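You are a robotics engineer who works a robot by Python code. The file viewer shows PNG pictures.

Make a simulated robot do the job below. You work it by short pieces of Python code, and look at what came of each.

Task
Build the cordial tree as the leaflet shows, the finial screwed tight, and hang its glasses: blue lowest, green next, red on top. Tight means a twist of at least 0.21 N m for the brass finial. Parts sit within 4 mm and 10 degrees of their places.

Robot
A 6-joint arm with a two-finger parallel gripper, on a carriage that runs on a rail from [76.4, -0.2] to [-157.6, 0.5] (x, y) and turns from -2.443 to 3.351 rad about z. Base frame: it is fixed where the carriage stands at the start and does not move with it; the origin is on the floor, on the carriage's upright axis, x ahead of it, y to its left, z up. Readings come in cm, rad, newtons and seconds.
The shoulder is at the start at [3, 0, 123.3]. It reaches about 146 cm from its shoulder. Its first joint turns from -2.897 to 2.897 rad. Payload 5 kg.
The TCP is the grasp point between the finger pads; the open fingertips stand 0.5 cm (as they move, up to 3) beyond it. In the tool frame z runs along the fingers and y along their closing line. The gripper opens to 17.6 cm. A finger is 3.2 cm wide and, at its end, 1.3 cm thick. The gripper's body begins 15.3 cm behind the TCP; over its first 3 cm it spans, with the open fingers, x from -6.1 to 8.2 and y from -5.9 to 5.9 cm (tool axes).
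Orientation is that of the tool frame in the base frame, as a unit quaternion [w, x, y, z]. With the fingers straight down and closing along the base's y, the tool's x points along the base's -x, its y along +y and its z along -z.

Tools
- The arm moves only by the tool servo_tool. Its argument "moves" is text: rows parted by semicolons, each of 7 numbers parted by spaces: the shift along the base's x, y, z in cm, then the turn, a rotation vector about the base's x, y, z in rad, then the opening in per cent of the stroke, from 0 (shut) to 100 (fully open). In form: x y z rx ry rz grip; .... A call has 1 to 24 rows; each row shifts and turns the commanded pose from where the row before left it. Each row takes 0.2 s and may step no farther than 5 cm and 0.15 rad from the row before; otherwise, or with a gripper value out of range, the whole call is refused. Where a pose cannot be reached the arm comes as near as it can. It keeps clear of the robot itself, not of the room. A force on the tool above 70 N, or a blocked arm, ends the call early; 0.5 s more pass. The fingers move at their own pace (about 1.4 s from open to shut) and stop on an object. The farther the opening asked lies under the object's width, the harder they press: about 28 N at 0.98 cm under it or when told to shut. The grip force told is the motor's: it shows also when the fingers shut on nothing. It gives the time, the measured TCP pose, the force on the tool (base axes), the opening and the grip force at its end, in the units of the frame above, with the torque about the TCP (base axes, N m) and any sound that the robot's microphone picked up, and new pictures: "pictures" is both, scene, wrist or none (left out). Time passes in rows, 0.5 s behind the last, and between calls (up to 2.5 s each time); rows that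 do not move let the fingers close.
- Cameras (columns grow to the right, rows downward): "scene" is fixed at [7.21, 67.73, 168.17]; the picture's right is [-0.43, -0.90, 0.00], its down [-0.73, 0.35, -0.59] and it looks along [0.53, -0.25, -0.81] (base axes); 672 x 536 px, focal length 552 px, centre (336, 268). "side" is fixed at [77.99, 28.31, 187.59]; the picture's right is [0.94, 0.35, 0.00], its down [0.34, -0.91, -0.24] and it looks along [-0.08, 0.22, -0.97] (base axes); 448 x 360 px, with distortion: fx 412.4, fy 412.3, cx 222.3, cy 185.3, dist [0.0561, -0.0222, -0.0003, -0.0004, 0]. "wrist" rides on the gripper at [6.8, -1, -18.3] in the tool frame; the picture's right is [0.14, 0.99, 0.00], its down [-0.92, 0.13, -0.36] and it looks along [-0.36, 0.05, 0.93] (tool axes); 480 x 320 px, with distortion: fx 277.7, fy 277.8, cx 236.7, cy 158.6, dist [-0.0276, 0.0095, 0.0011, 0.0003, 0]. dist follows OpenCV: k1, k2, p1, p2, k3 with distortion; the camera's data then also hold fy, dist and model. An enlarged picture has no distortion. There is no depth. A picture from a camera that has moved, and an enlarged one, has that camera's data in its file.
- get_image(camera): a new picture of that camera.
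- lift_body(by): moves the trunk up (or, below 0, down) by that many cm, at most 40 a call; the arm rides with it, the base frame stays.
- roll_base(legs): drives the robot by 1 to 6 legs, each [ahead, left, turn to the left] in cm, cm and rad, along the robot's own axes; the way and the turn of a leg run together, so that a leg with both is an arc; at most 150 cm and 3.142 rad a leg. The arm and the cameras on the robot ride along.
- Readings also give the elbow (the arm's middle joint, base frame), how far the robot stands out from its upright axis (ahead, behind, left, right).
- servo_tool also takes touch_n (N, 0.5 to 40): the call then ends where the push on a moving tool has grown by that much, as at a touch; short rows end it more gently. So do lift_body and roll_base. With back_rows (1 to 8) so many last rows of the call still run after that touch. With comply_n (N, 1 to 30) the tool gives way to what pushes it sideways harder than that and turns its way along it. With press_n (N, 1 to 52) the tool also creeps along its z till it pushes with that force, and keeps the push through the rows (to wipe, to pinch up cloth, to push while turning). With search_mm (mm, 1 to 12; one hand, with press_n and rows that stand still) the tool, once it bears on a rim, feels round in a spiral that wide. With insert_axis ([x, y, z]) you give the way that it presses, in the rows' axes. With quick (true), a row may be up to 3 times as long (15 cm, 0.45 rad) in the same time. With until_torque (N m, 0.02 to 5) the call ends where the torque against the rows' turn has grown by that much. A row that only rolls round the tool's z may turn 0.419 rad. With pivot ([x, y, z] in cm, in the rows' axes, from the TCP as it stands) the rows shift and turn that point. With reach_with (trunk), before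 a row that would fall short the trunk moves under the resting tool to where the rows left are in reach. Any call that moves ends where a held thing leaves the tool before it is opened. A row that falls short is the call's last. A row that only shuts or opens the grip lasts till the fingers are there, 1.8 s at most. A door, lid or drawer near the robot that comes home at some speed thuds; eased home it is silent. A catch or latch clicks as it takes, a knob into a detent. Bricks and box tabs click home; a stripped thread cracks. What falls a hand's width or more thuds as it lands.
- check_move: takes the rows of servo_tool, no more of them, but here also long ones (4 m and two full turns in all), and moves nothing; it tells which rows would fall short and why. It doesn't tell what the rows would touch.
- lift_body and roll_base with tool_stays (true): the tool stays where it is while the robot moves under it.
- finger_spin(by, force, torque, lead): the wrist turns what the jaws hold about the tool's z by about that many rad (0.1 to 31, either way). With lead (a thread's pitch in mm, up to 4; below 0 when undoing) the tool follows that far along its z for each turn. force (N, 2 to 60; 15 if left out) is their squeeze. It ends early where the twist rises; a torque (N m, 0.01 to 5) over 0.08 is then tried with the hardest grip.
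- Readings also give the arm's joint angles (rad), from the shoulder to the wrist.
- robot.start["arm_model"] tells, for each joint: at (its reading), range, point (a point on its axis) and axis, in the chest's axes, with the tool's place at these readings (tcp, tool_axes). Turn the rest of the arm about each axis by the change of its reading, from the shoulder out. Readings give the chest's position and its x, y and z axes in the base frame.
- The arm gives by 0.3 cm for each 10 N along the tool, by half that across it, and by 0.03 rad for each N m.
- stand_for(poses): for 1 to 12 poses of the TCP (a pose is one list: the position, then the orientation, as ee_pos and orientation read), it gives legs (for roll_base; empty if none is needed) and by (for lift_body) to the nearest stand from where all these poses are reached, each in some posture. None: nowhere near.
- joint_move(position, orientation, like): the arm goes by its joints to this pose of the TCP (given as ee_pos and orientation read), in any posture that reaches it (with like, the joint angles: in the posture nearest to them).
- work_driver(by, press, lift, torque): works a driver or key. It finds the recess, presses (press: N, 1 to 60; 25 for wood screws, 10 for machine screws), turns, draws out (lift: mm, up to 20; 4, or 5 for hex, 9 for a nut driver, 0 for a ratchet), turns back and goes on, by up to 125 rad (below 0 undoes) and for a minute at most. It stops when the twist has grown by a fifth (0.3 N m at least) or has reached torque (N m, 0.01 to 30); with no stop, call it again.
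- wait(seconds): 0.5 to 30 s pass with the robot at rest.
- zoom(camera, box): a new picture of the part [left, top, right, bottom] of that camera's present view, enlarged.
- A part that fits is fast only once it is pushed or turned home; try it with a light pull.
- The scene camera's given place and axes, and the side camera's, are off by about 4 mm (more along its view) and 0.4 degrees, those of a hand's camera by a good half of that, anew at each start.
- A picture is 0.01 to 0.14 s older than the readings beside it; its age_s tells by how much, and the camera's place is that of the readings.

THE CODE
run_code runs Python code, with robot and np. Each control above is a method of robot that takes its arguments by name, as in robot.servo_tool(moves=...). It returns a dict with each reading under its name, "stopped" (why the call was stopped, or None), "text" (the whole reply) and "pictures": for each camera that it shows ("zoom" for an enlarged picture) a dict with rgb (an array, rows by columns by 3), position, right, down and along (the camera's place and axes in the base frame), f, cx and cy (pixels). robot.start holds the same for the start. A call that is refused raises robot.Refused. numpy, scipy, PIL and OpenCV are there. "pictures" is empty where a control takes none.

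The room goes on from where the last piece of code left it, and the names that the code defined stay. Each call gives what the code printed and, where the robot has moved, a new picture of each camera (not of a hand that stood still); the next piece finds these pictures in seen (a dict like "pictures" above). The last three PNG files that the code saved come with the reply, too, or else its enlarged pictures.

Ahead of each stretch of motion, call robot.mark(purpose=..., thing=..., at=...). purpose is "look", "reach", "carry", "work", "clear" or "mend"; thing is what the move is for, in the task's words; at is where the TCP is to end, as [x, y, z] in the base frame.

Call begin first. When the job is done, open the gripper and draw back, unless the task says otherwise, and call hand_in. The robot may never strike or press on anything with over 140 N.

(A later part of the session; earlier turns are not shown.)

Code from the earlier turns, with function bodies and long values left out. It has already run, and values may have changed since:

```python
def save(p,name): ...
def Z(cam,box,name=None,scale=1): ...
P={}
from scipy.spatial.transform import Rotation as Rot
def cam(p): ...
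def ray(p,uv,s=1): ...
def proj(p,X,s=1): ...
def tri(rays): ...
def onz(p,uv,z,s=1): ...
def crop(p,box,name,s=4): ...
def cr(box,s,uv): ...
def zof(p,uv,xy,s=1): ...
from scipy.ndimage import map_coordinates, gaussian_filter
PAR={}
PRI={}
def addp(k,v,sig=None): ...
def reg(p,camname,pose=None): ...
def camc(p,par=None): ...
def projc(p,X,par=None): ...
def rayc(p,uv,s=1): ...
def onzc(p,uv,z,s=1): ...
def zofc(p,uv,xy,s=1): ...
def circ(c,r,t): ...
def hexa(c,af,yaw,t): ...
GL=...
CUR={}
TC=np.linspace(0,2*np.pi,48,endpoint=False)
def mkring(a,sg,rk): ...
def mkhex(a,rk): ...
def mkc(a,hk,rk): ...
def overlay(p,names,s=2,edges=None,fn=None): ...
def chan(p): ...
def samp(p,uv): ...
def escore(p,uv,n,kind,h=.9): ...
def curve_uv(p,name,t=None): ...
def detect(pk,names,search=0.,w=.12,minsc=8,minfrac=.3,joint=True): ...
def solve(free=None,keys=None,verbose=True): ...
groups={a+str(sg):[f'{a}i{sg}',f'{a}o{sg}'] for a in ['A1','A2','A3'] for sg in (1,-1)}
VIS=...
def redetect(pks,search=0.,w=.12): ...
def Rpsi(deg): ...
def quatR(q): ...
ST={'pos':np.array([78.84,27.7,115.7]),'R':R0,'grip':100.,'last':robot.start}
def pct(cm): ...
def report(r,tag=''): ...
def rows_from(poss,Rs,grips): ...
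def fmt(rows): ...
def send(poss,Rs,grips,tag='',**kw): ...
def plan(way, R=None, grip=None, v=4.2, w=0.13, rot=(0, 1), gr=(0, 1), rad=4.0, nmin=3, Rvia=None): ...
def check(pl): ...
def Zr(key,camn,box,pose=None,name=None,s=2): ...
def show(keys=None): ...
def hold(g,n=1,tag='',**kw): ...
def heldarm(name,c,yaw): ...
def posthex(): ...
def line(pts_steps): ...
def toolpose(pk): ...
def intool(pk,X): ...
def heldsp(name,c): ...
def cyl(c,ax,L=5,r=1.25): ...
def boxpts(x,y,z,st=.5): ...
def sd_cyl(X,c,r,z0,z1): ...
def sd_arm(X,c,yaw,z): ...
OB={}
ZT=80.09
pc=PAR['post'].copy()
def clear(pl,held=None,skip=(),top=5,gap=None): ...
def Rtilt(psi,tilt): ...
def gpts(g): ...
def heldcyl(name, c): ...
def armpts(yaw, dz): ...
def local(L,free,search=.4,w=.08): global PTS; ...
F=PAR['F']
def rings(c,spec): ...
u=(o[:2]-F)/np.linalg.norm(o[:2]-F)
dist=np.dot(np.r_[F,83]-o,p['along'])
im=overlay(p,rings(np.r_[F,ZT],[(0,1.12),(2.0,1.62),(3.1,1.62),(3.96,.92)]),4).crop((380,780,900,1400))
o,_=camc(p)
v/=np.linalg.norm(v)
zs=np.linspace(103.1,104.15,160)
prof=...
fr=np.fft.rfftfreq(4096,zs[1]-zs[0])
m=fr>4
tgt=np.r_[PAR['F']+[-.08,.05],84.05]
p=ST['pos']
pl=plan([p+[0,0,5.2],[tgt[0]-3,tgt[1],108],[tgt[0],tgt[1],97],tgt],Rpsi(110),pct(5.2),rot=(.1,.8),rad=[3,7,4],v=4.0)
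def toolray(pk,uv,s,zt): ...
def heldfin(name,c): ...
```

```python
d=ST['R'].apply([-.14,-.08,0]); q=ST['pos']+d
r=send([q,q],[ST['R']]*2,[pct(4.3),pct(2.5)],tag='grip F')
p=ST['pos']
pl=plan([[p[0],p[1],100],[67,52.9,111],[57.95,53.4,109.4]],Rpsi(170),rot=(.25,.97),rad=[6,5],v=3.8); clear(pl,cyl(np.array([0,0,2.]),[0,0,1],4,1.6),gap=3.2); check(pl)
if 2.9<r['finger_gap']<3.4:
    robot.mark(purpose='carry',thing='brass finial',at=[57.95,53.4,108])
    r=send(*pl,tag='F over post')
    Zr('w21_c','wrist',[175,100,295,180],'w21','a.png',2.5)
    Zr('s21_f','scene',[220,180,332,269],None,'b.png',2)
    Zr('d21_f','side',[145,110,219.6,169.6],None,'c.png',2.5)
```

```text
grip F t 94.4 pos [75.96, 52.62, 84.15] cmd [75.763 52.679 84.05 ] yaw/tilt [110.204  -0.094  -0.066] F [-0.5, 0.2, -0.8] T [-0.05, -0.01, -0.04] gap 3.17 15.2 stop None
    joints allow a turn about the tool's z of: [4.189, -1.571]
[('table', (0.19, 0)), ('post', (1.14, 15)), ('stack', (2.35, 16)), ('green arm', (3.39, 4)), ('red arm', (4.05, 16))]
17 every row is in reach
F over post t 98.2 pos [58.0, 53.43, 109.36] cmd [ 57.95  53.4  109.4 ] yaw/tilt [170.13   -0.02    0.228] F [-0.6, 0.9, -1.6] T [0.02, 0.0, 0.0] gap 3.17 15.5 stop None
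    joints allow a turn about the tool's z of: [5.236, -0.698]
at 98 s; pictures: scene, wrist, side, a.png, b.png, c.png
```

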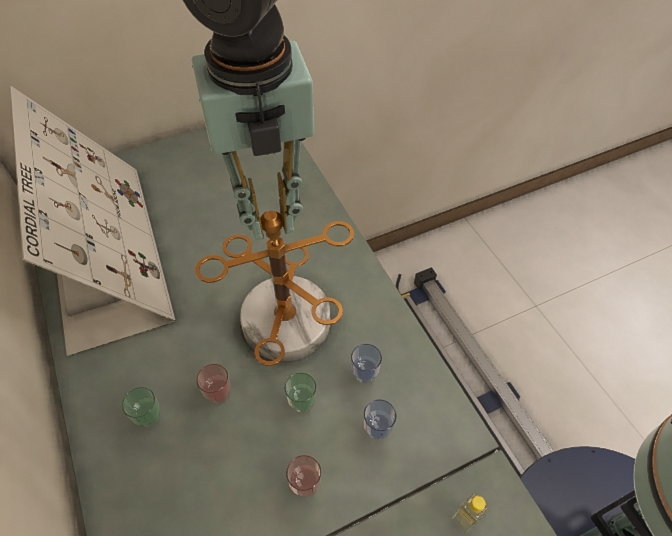

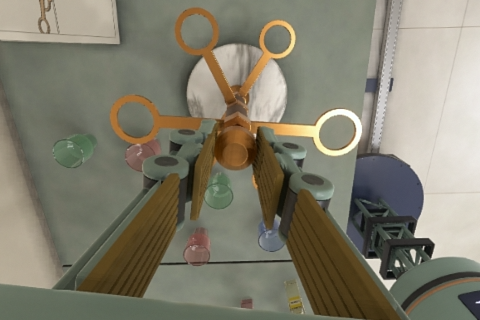

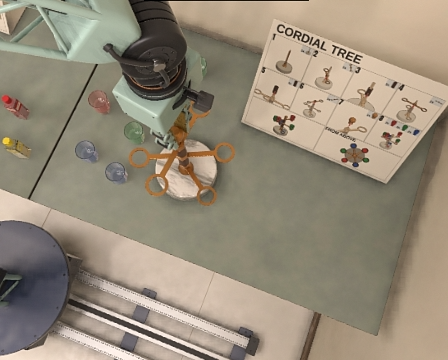

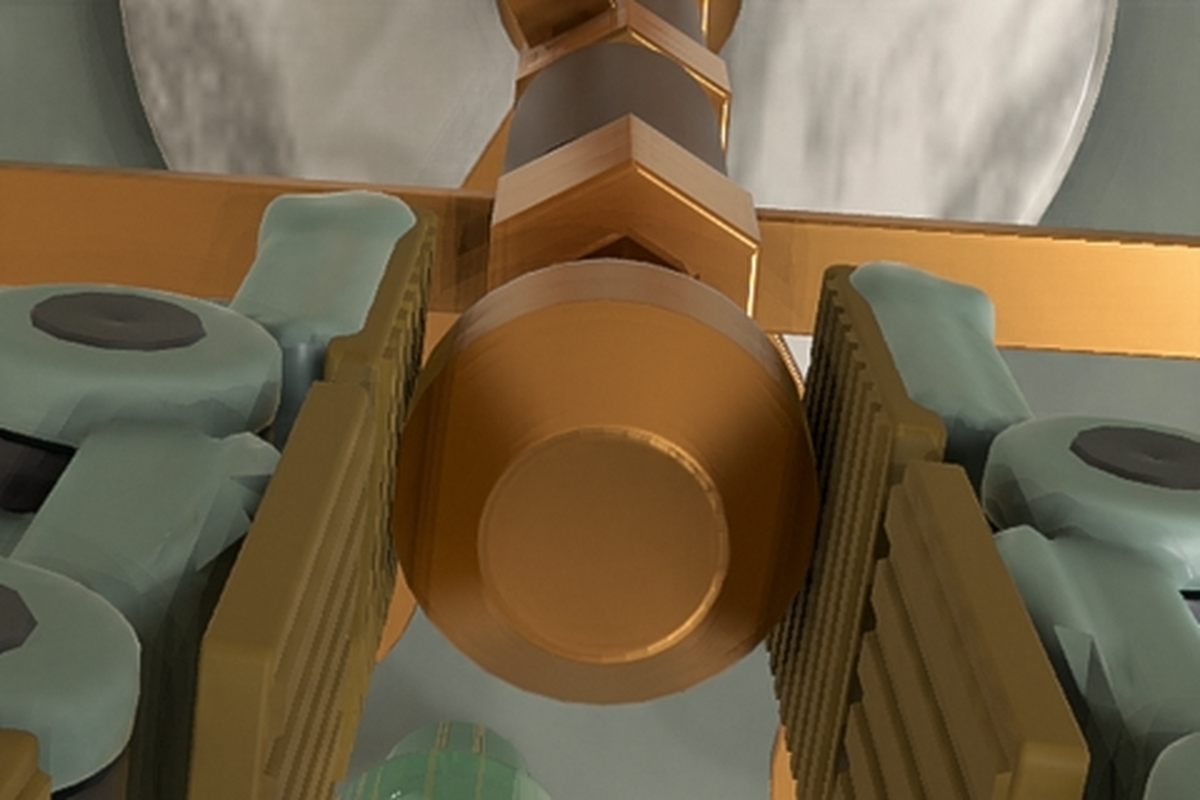

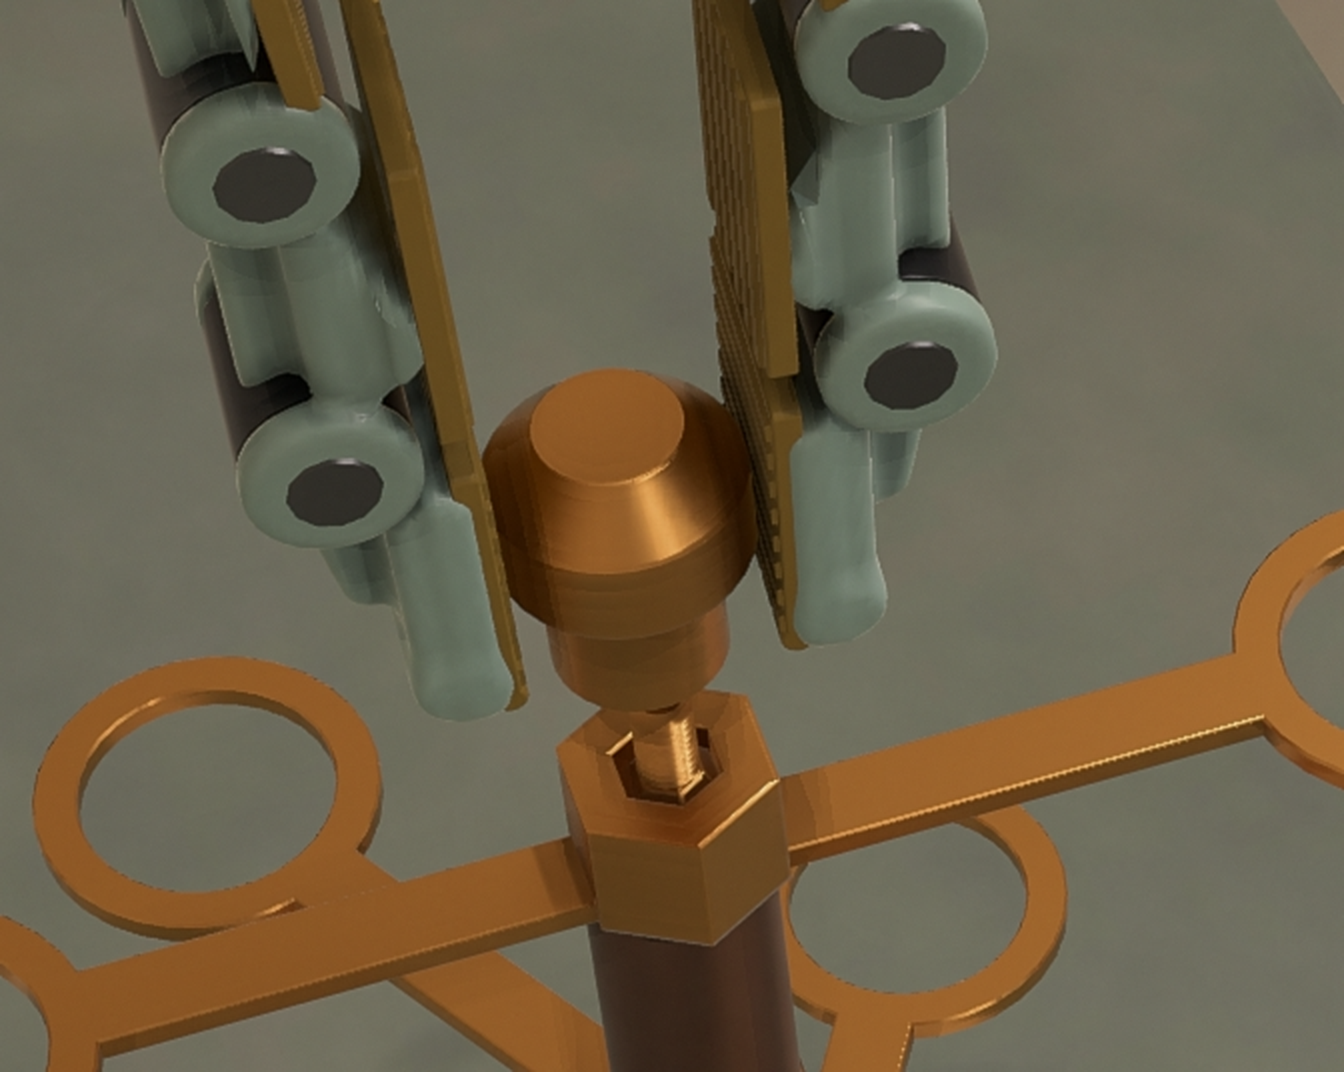

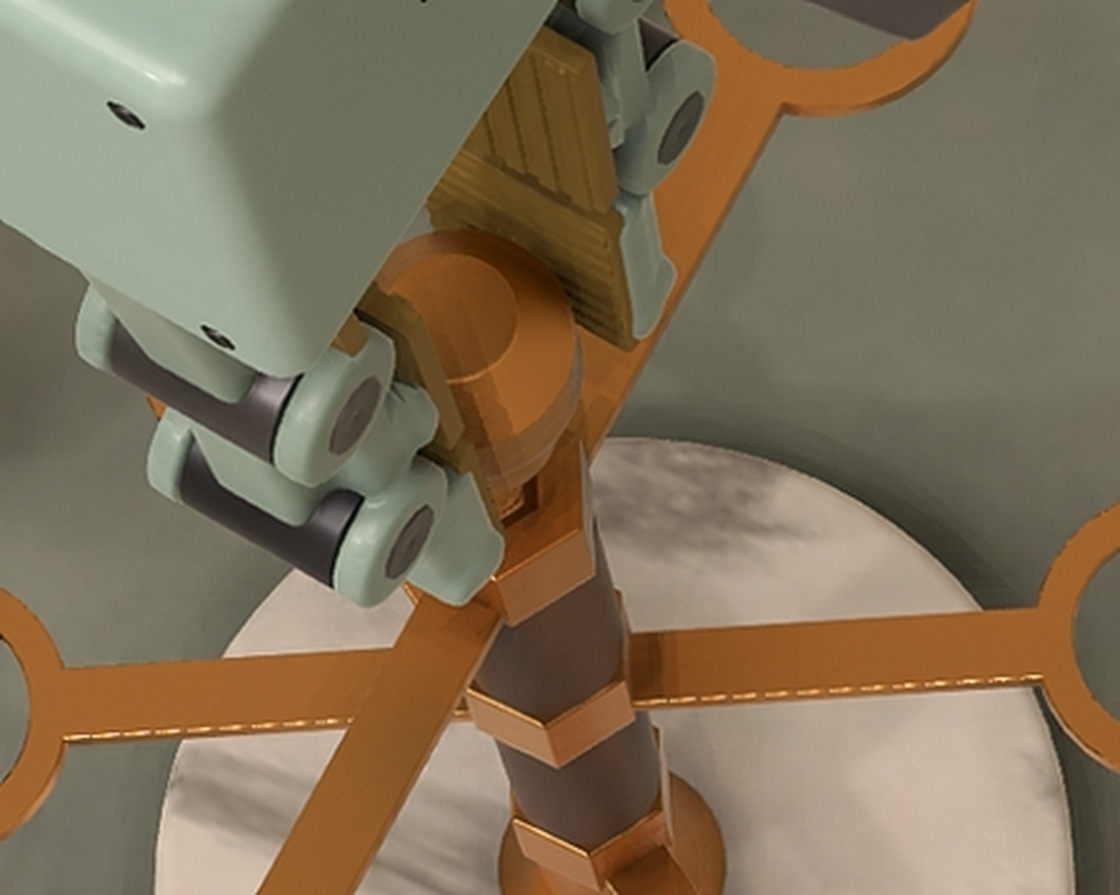

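```python
heldfin('HF2',[58.05,53.43,105.35]); heldarm('R1',[*PAR['post'],101.05],np.radians(84.3))
Zr('w21_r','wrist',[165,0,305,93],'w21'); Zr('w21_l','wrist',[45,85,175,175],'w21'); Zr('w21_q','wrist',[280,90,400,170],'w21'); Zr('w21_g','wrist',[170,165,320,270],'w21')
Zr('s21_r','scene',[280,190,392,279]); Zr('s21_q','scene',[160,220,272,309]); Zr('d21_r','side',[120,150,194.6,209.6])
VIS.update({'w21_c':['HF2'],'w21_r':['B21','G11'],'w21_l':['R11','g_far'],'w21_q':['R1-1'],'w21_g':['r_2'],'s21_f':['HF2','HF2b','R1h'],'s21_r':['R1-1'],'s21_q':['R11'],'d21_r':['R1-1'],'d21_f':['HF2']})
local([k for k in VIS if '21_' in k],['HF2','HF2t','R1','R1t','pp_w21','pr_w21'],search=.35)
show(['post','HF2','HF2t','R1','R1t','pp_w21','pr_w21']); print(np.degrees(PAR['R1'][3]),intool('w21_c',PAR['HF2'][:3]),toolpose('w21_c')[0])
overlay(P['w21_c'],groups['HF2']+groups['R1h'],2.5,fn='a.png'); overlay(P['s21_f'],groups['HF2']+groups['HF2b']+groups['R1h'],2,fn='b.png'); overlay(P['d21_f'],groups['HF2'],2.5,fn='c.png')
```

```text
w21_c HF2 [0.08  0.134]; w21_r B21 [0.046 0.126]; w21_r G11 [0.04  0.202]; w21_l R11 [0.01  0.149]; w21_l g_far [0.055 0.1  ]; w21_q R1-1 [0.001 0.202]; w21_g r_2 [0.014 0.135]; s21_f HF2 [ 0.025 -0.116]; s21_f HF2b [ 0.038 -0.132]; s21_f R1h [-0.   -0.05]; s21_r R1-1 [-0.012 -0.064]; s21_q R11 [-0.028 -0.028]; d21_r R1-1 [ 0.006 -0.029]; d21_f HF2 [-0.016  0.051]; rms 0.7352043092419634 1017
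rms 0.6995093098642442 1017
post [58.055 53.238] [0.064 0.089]
HF2 [ 58.098  53.355 105.459] [0.016 0.014 0.011]
HF2t [-0.003 -0.005] [0.004 0.005]
R1 [ 58.055  53.239 101.121   1.471] [0.005 0.004 0.008 0.   ]
R1t [0.001 0.001] [0.001 0.003]
pp_w21 [0.145 0.015 0.038] [0.015 0.015 0.012]
pr_w21 [ 0.03  -0.054  0.077] [0. 0. 0.]
84.28689026049675 [-0.009 -0.003  3.998] [ 58.111  53.334 109.457]
at 98 s; pictures: a.png, b.png, c.png
```

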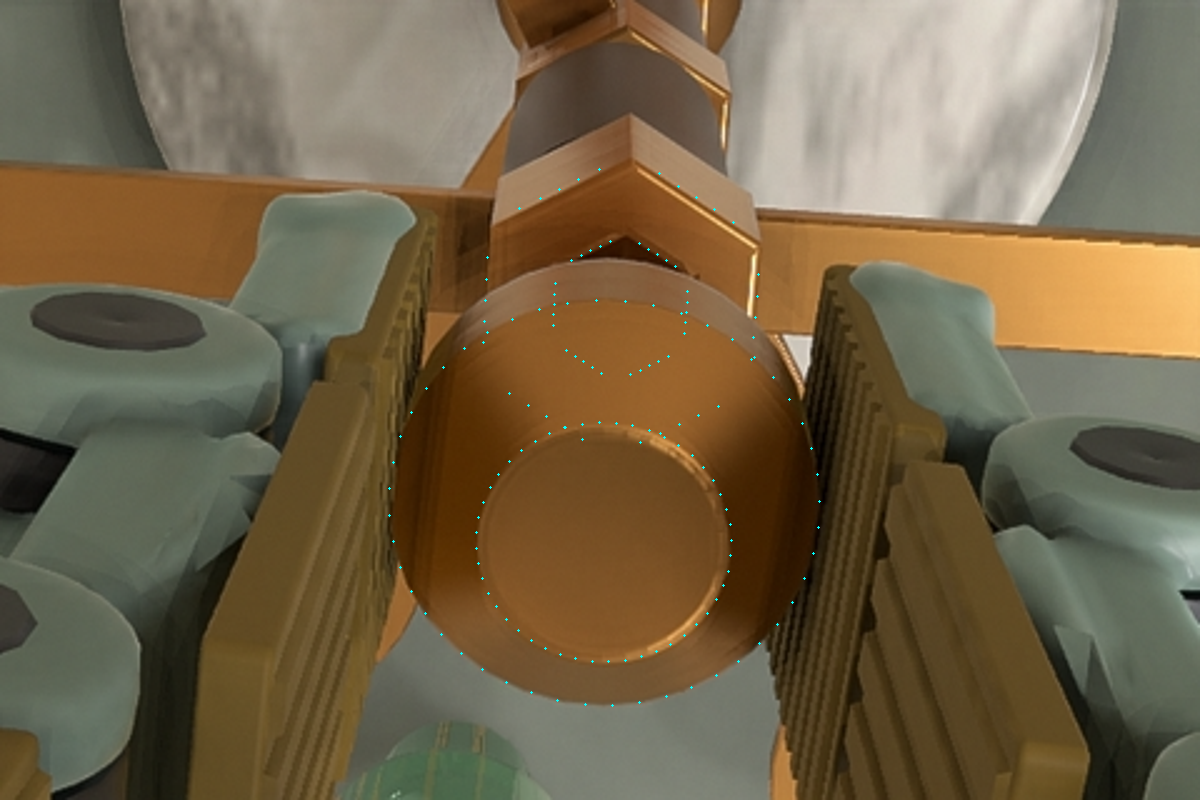

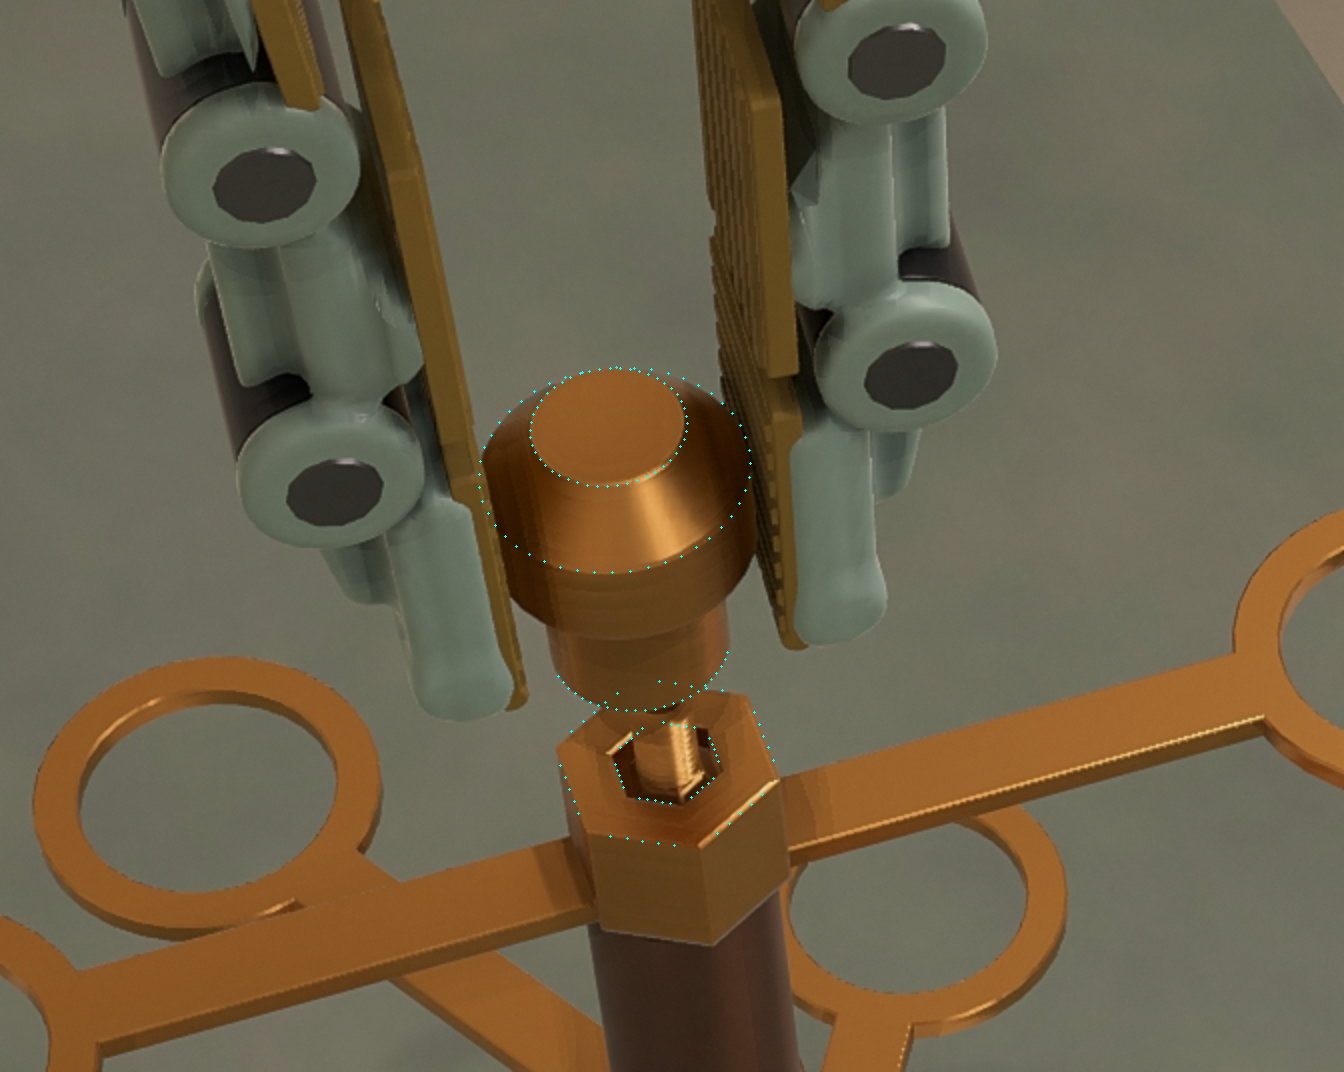

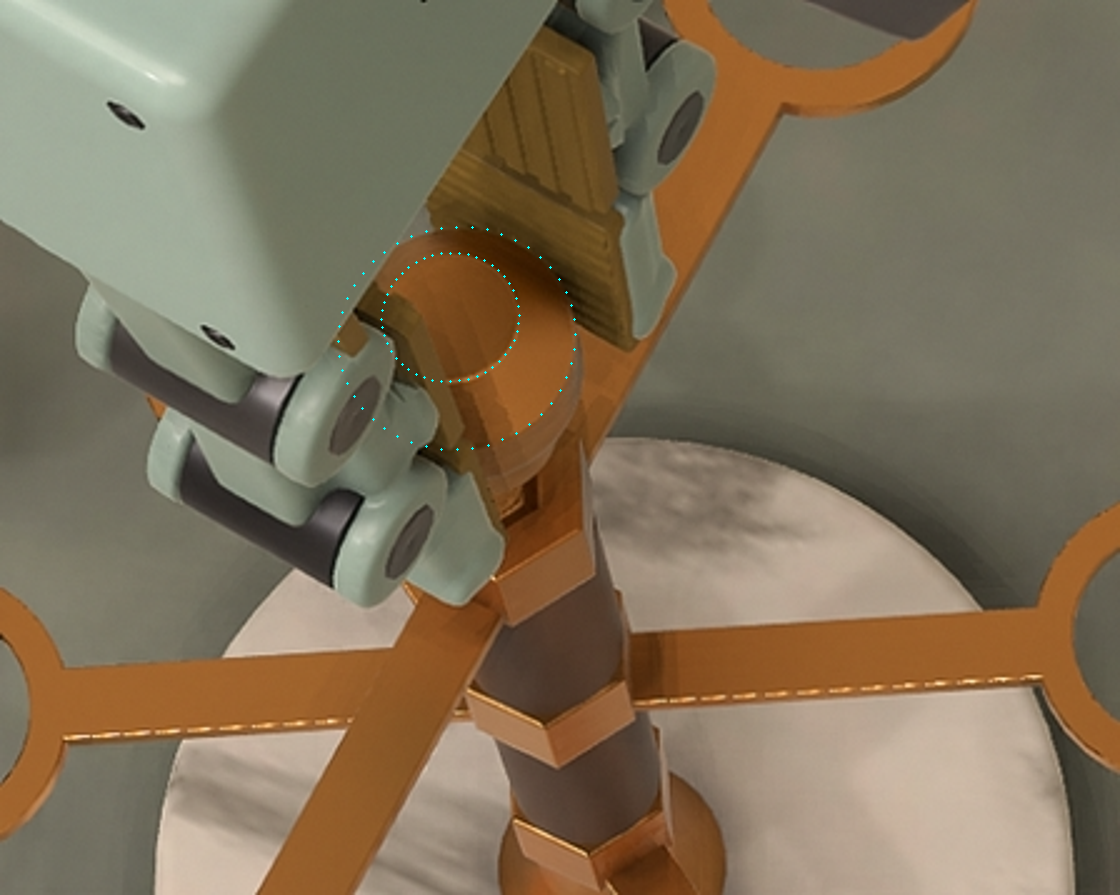

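```python
x,y,z=ST['pos']+[-.04,-.11,0]
pl=line([([x,y,z-.5],2),([x,y,z-2.5],14)])
r=send(*pl,tag='F down',touch_n=4)
ST['pos'][:2]=[x,y]; print('drop',109.36-r['ee_pos'][2])
Zr('w22_c','wrist',[175,100,295,180],'w22','a.png',2.5)
Zr('s22_f','scene',[220,180,332,269],None,'b.png',2)
Zr('w22_r','wrist',[165,0,305,93],'w22'); Zr('w22_l','wrist',[45,85,175,175],'w22'); Zr('w22_q','wrist',[280,90,400,170],'w22')
heldfin('HF3',[58.05,53.24,105.46-(109.36-r['ee_pos'][2])])
VIS.update({'w22_c':['HF3'],'w22_r':['B21','G11'],'w22_l':['R11'],'w22_q':['R1-1'],'s22_f':['HF3','HF3b']})
local([k for k in VIS if '22_' in k],['HF3','HF3t','pp_w22','pr_w22'],search=.35)
show(['post','HF3','HF3t']); print(intool('w22_c',PAR['HF3'][:3]),toolpose('w22_c')[0])
```

```text
F down t 101.7 pos [58.05, 53.28, 107.53] cmd [ 58.05  53.28 107.53] yaw/tilt [170.13    0.094   0.238] F [-0.7, 1.0, 0.0] T [0.0, -0.01, 0.02] gap 3.14 15.2 stop stopped in row 15: the force on the tool changed by as much as was asked; the commanded pose now lies on the row's line, as far along as the tool got
    joints allow a turn about the tool's z of: [5.236, -0.698] | stopped in row 15: the force on the tool changed by as much as was asked; the commanded pose now lies on the row's line, as far along as the tool got
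drop 1.8299999999999983
w22_c HF3 [0.025 0.15 ]; w22_r B21 [-0.047  0.142]; w22_r G11 [0.049 0.233]; w22_l R11 [0.013 0.194]; w22_q R1-1 [-0.021  0.19 ]; s22_f HF3 [0.008 0.008]; s22_f HF3b [ 0.02  -0.004]; rms 0.7901894842586971 550
rms 0.7478789825030533 563
post [58.055 53.238] [0.064 0.089]
HF3 [ 58.069  53.228 103.59 ] [0.015 0.015 0.011]
HF3t [ 0.002 -0.002] [0.004 0.004]
[-0.035 -0.014  4.037] [ 58.112  53.189 107.627]
at 102 s; pictures: scene, wrist, side, a.png, b.png
```

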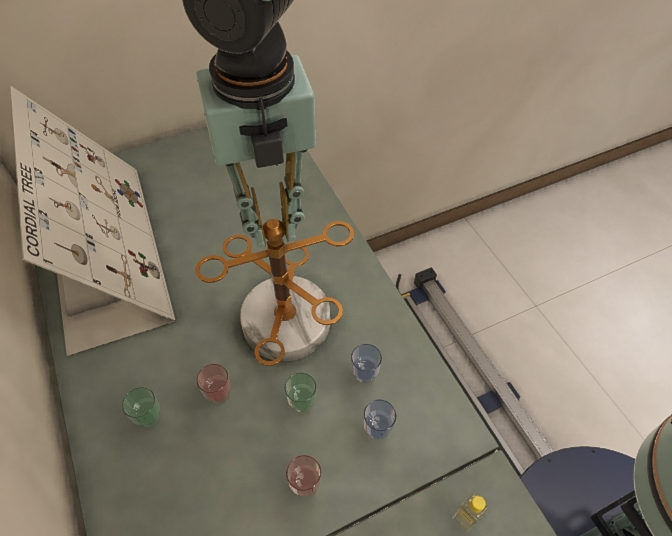

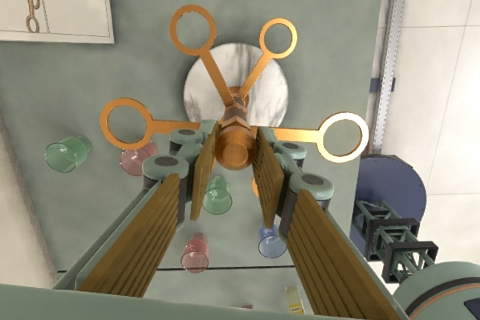

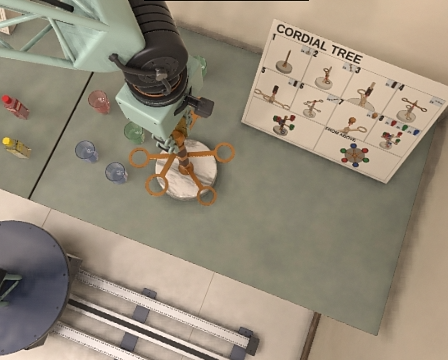

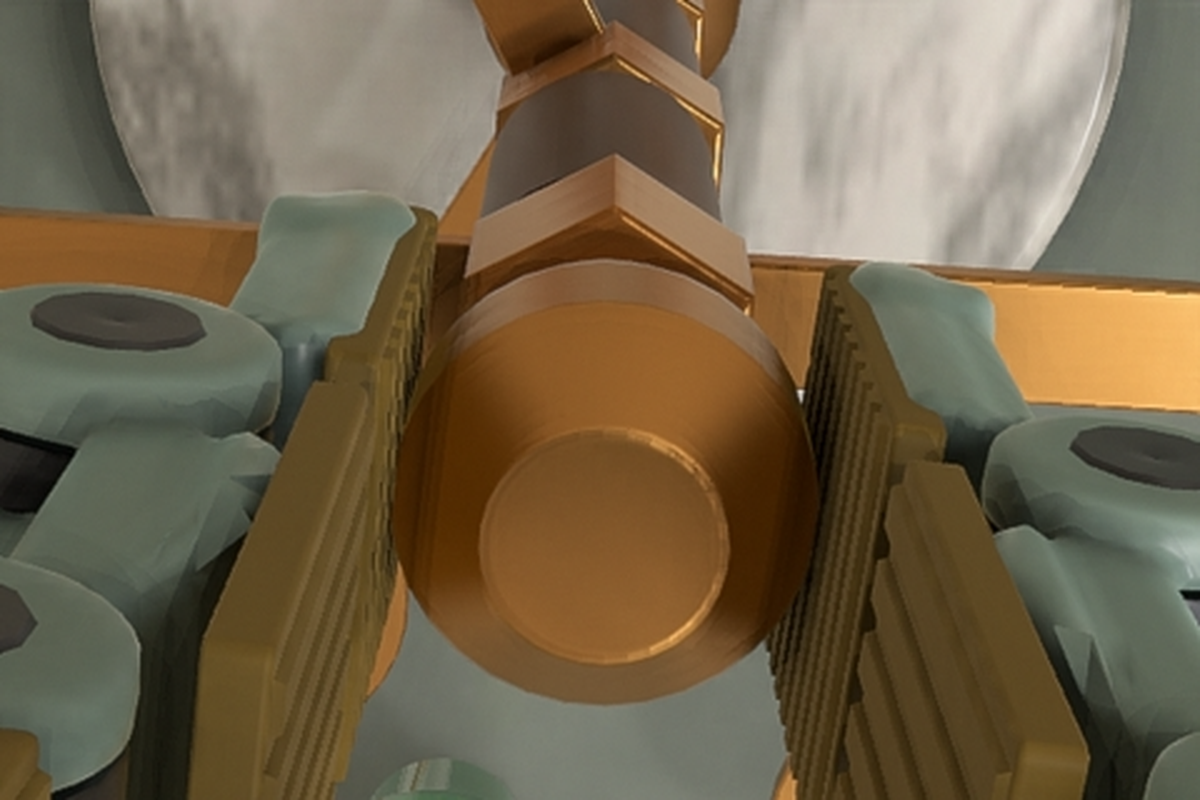

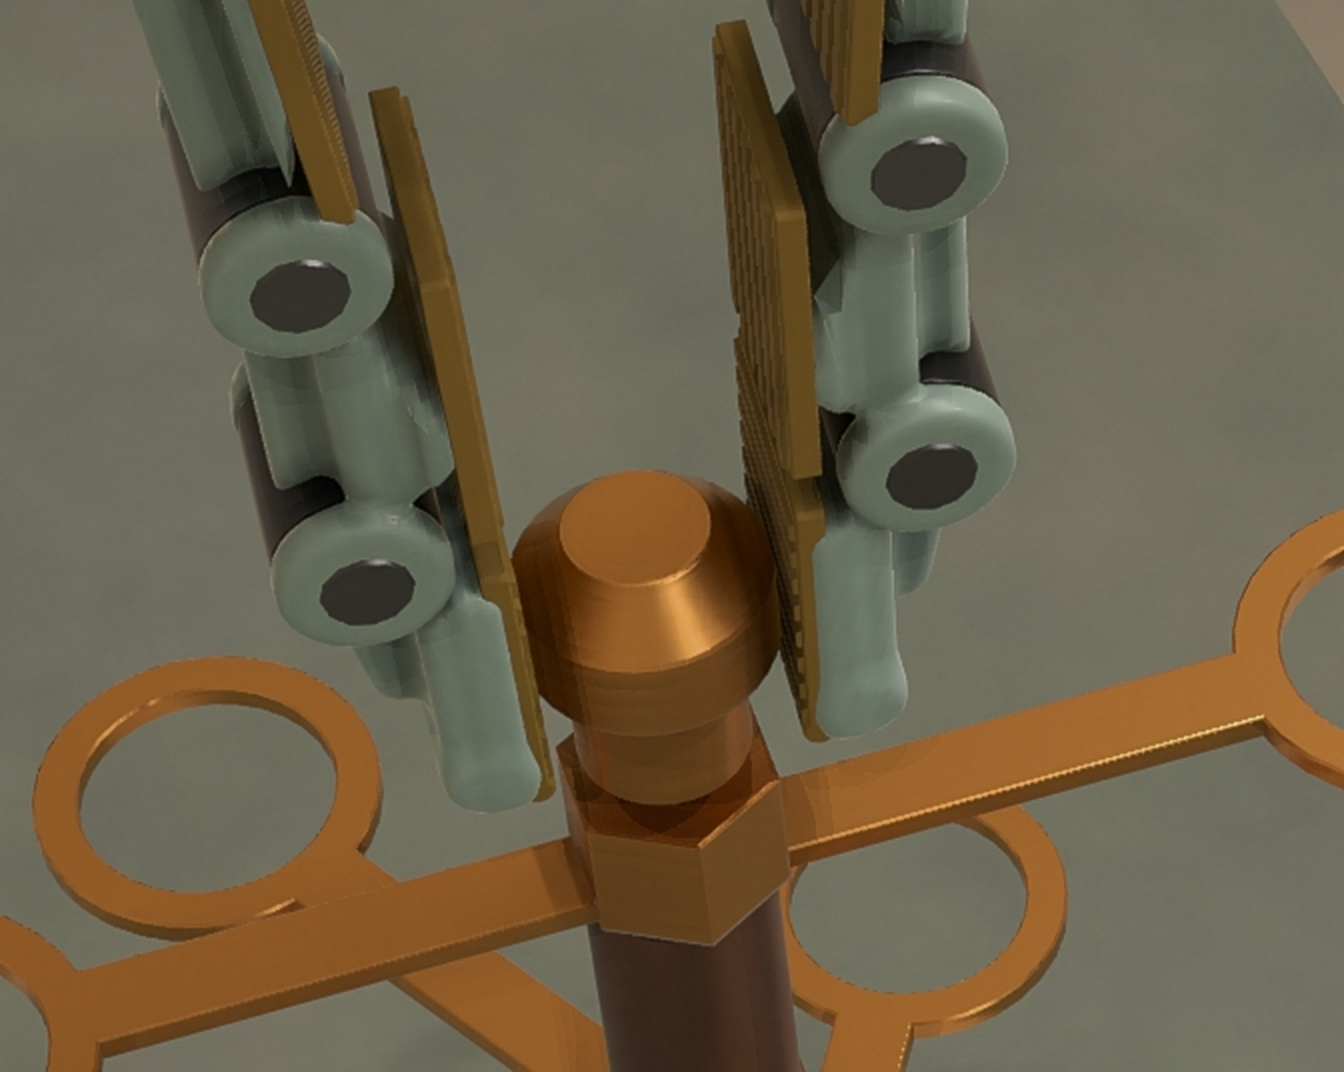

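```python
robot.mark(purpose='work',thing='brass finial',at=[58.05,53.25,107.0])
r=robot.finger_spin(by=9.4,force=15,torque=0.33,lead=1.25); report(r,'spin1')
Zr('s23_f','scene',[220,180,332,269],None,'b.png',2)
heldfin('HF4',[58.05,53.24,103.4]); PRI['HF4']=(PAR['HF4'].copy(),np.array([.01,.01,1]))
VIS['s23_f']=['HF4','HF4b']; local(['s23_f'],['HF4','HF4t'],search=.35); show(['HF4','HF4t'])
```

```text
spin1 t 129.8 pos [58.03, 53.24, 107.32] cmd [ 57.91  53.29 107.53] yaw/tilt [-8.606  0.3    0.597] F [-1.0, -0.1, 0.4] T [-0.01, 0.02, 0.02] gap 4.71 0.1 stop None
    mean force: [0.05, -0.02, 0.22] | fingers rolled: 9.407 | strokes: 4
s23_f HF4 [ 0.009 -0.015]; s23_f HF4b [-0.003 -0.028]; rms 0.7682820979855477 126
rms 0.699083585517734 121
HF4 [ 58.05   53.238 103.42 ] [0.01  0.008 0.021]
HF4t [0.002 0.   ] [0.003 0.005]
at 130 s; pictures: scene, wrist, side, b.png
```

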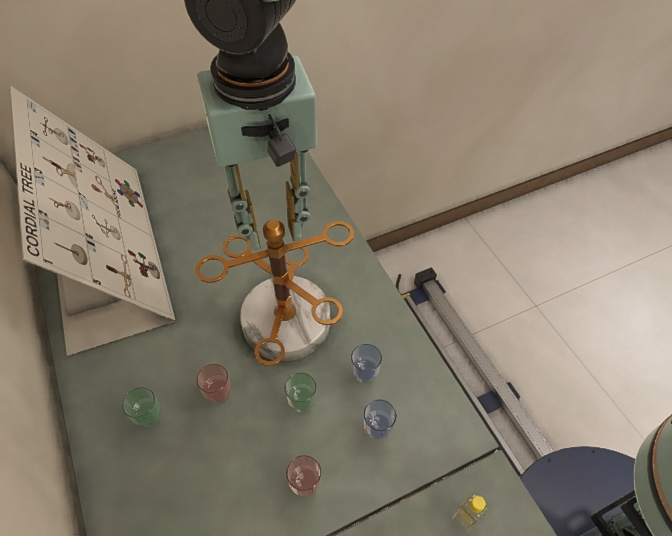

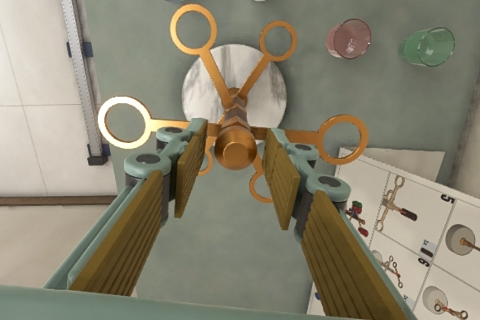

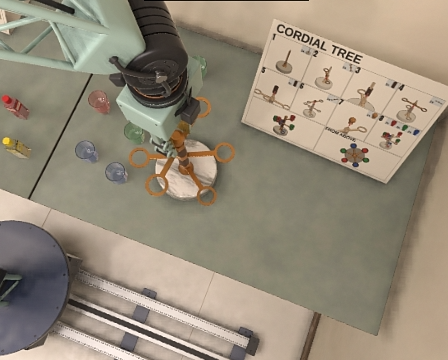

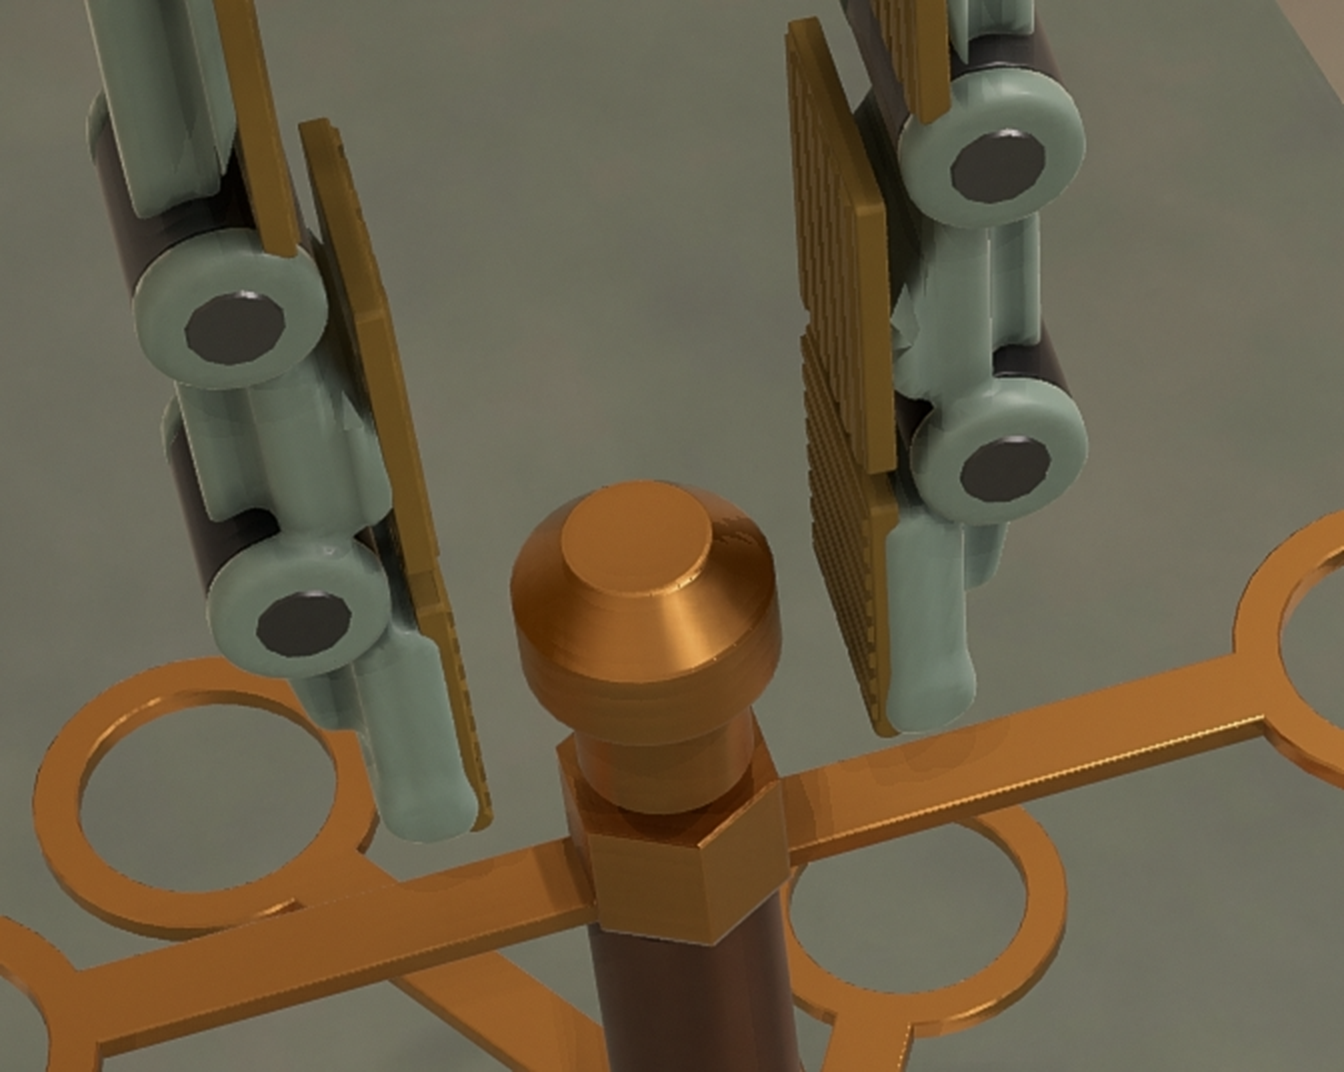

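```python
r=robot.finger_spin(by=25,force=15,torque=0.33,lead=1.25); report(r,'spin2'); print(r['text'])
Zr('s24_f','scene',[220,180,332,269],None,'b.png',2)
Zr('w24_c','wrist',[175,100,295,180],'w24','a.png',2.5)
```

```text
spin2 t 194.1 pos [58.04, 53.23, 107.13] cmd [ 57.91  53.29 107.53] yaw/tilt [17.018  0.589  0.839] F [-0.5, -0.5, -1.4] T [0.02, 0.0, -0.03] gap 4.62 0.0 stop the twist at the wrist rose to the torque asked for
    mean force: [0.04, 0.04, -0.09] | fingers rolled: 16.162 | strokes: 8 | stopped: the twist at the wrist rose to the torque asked for
clock: 194.1
ee_pos: [58.04, 53.23, 107.13]
orientation: [-0.004, -0.148, 0.989, 0.008]
force: [-0.5, -0.5, -1.4]
mean force: [0.04, 0.04, -0.09]
ft_torque: [0.02, 0.0, -0.03]
finger_gap: 4.62
finger_force: 0.0
joint angles: [-0.763, 0.637, 0.0, 1.789, 0.021, 0.716, 0.449]
elbow: [33.49, 29.32, 172.96]
trunk travel left (down, up): [-20.0, 15.0]
robot x, y, heading: [-0.27, 0.25, -0.004]
stands out: [99.5, 180.6, 60.0, 24.7]
chest position: [-0.03, 0.0, 123.2]
chest axes: [[1.0, 0.0, 0.0], [0.0, 1.0, 0.0], [0.0, 0.0, 1.0]]
fingers rolled: 16.162
strokes: 8
stopped: the twist at the wrist rose to the torque asked for
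at 194 s; pictures: scene, wrist, side, b.png, a.png
```

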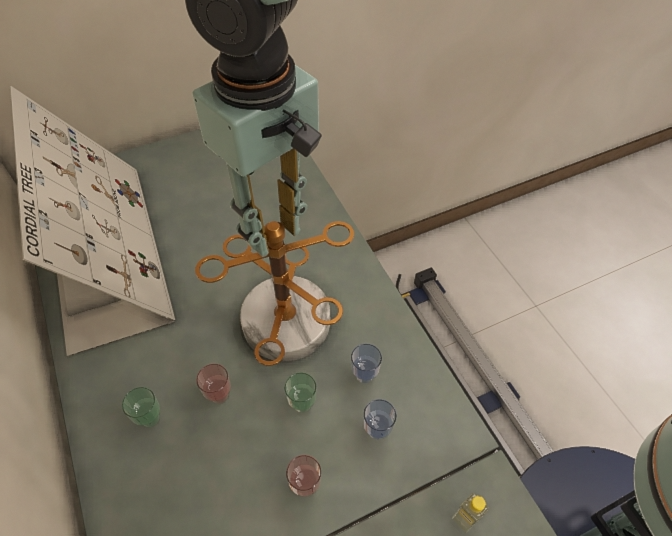

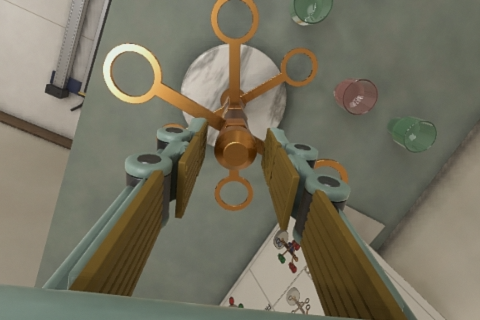

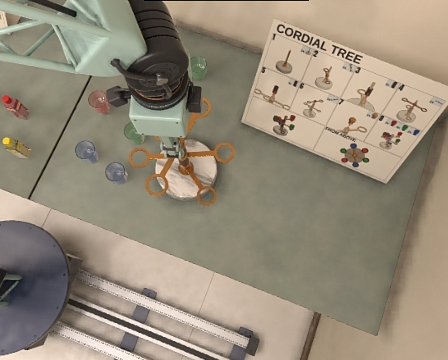

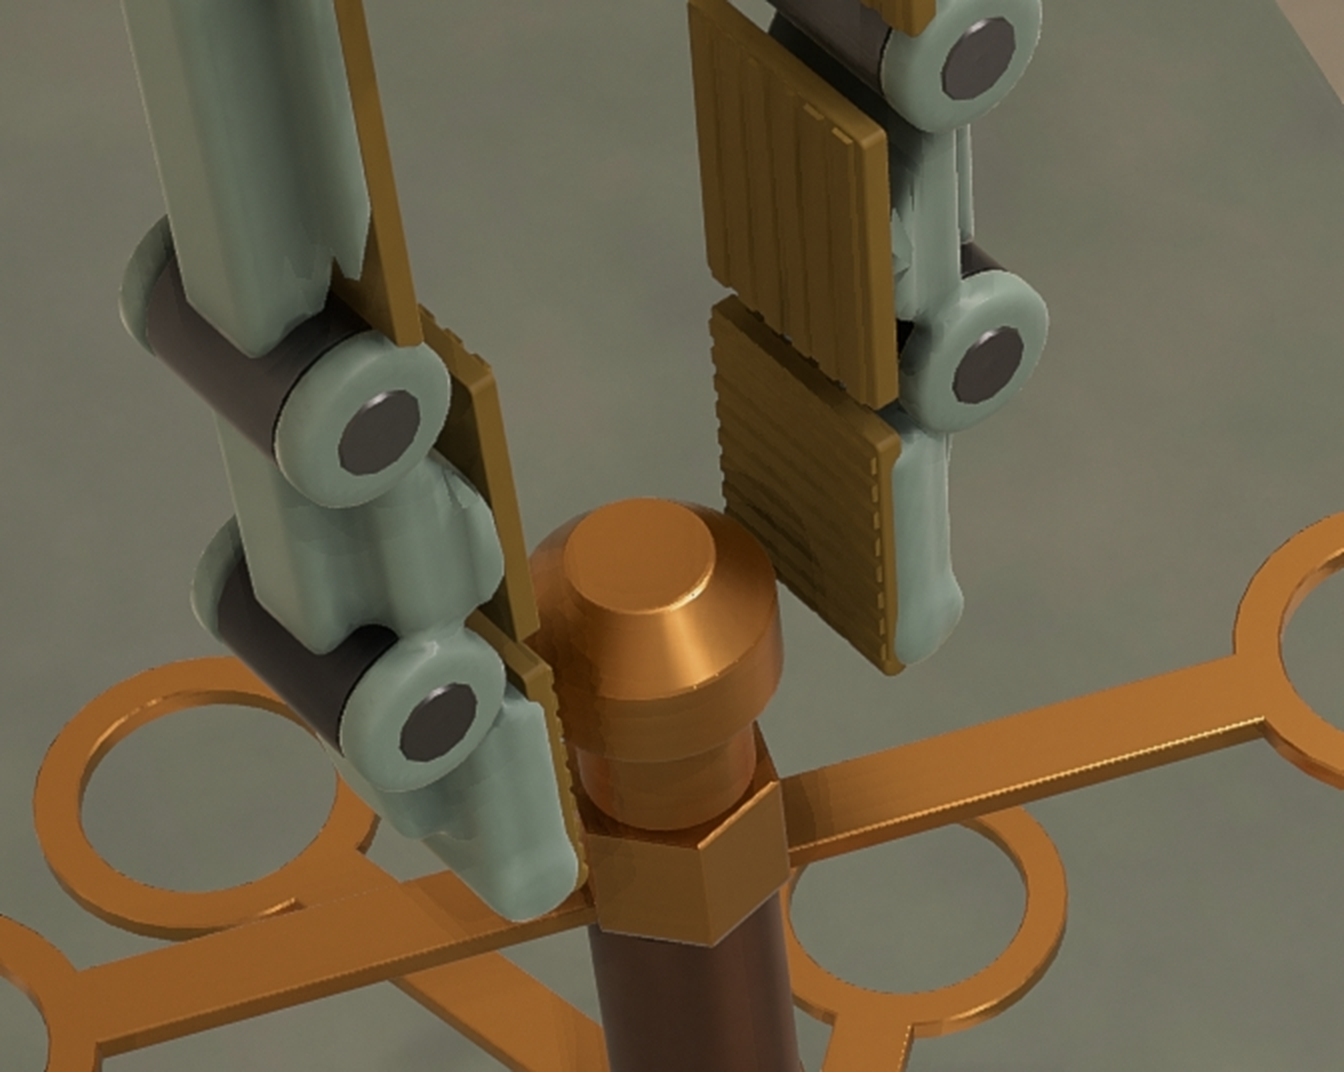

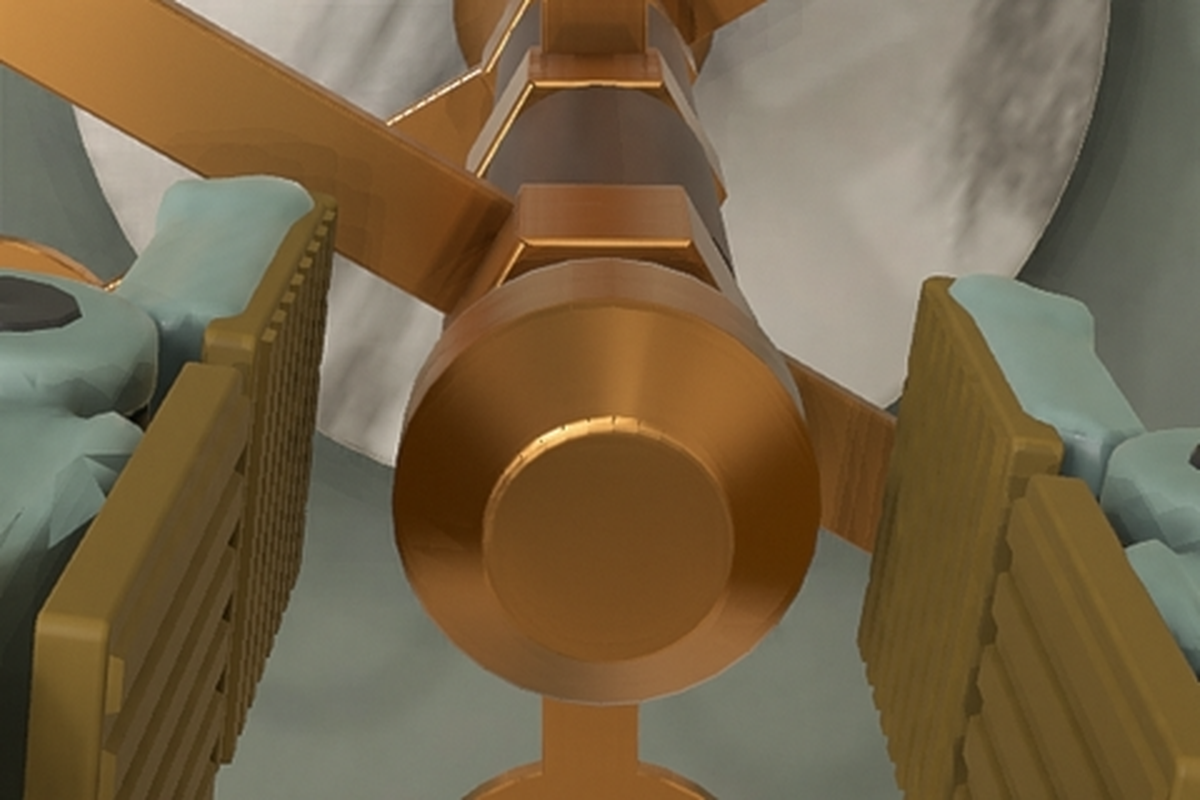

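```python
heldfin('HF5',[58.05,53.24,103.1]); PRI['HF5']=(PAR['HF5'].copy(),np.array([.01,.01,1]))
VIS['s24_f']=['HF5','HF5b']; local(['s24_f'],['HF5','HF5t'],search=.35); show(['HF5','HF5t']); print('hub top',PAR['R1'][2]+PAR['hubh'][0])
show(list(GL)+['gh','gr','ri','ro','L'])
Zr('w24_g','wrist',[320,60,450,165],'w24','a.png',2.5)
p=P['sc_g1']
g=np.r_[PAR['r_mid'],ZT]
sp=[(0,1.5),(2.9,2.35),(6.73,2.5)]
overlay(p,rings(g,sp)+rings(np.r_[PAR['g_far'],ZT],sp),2,fn='b.png')
overlay(P['w9_h'],rings(g,sp)+rings(np.r_[PAR['g_far'],ZT],sp),2.5,fn='c.png')
```

```text
s24_f HF5 [0.034 0.01 ]; s24_f HF5b [-0.002 -0.002]; rms 0.7233154639642513 111
rms 0.6437079934190378 110
HF5 [ 58.05   53.238 103.103] [0.01  0.008 0.021]
HF5t [ 0.004 -0.002] [0.003 0.005]
hub top 103.08552315459471
g_far [50.749 80.418] [0.075 0.088]
r_mid [49.698 68.911] [0.072 0.089]
g_mid [42.275 56.922] [0.077 0.096]
b_1 [42.4   45.187] [0.078 0.101]
b_2 [32.903 47.788] [0.087 0.106]
r_2 [30.078 61.671] [0.089 0.103]
gh [6.706] [0.026]
gr [2.398] [0.004]
ri [1.818] [0.003]
ro [2.438] [0.004]
L [10.008] [0.014]
at 194 s; pictures: a.png, b.png, c.png
```

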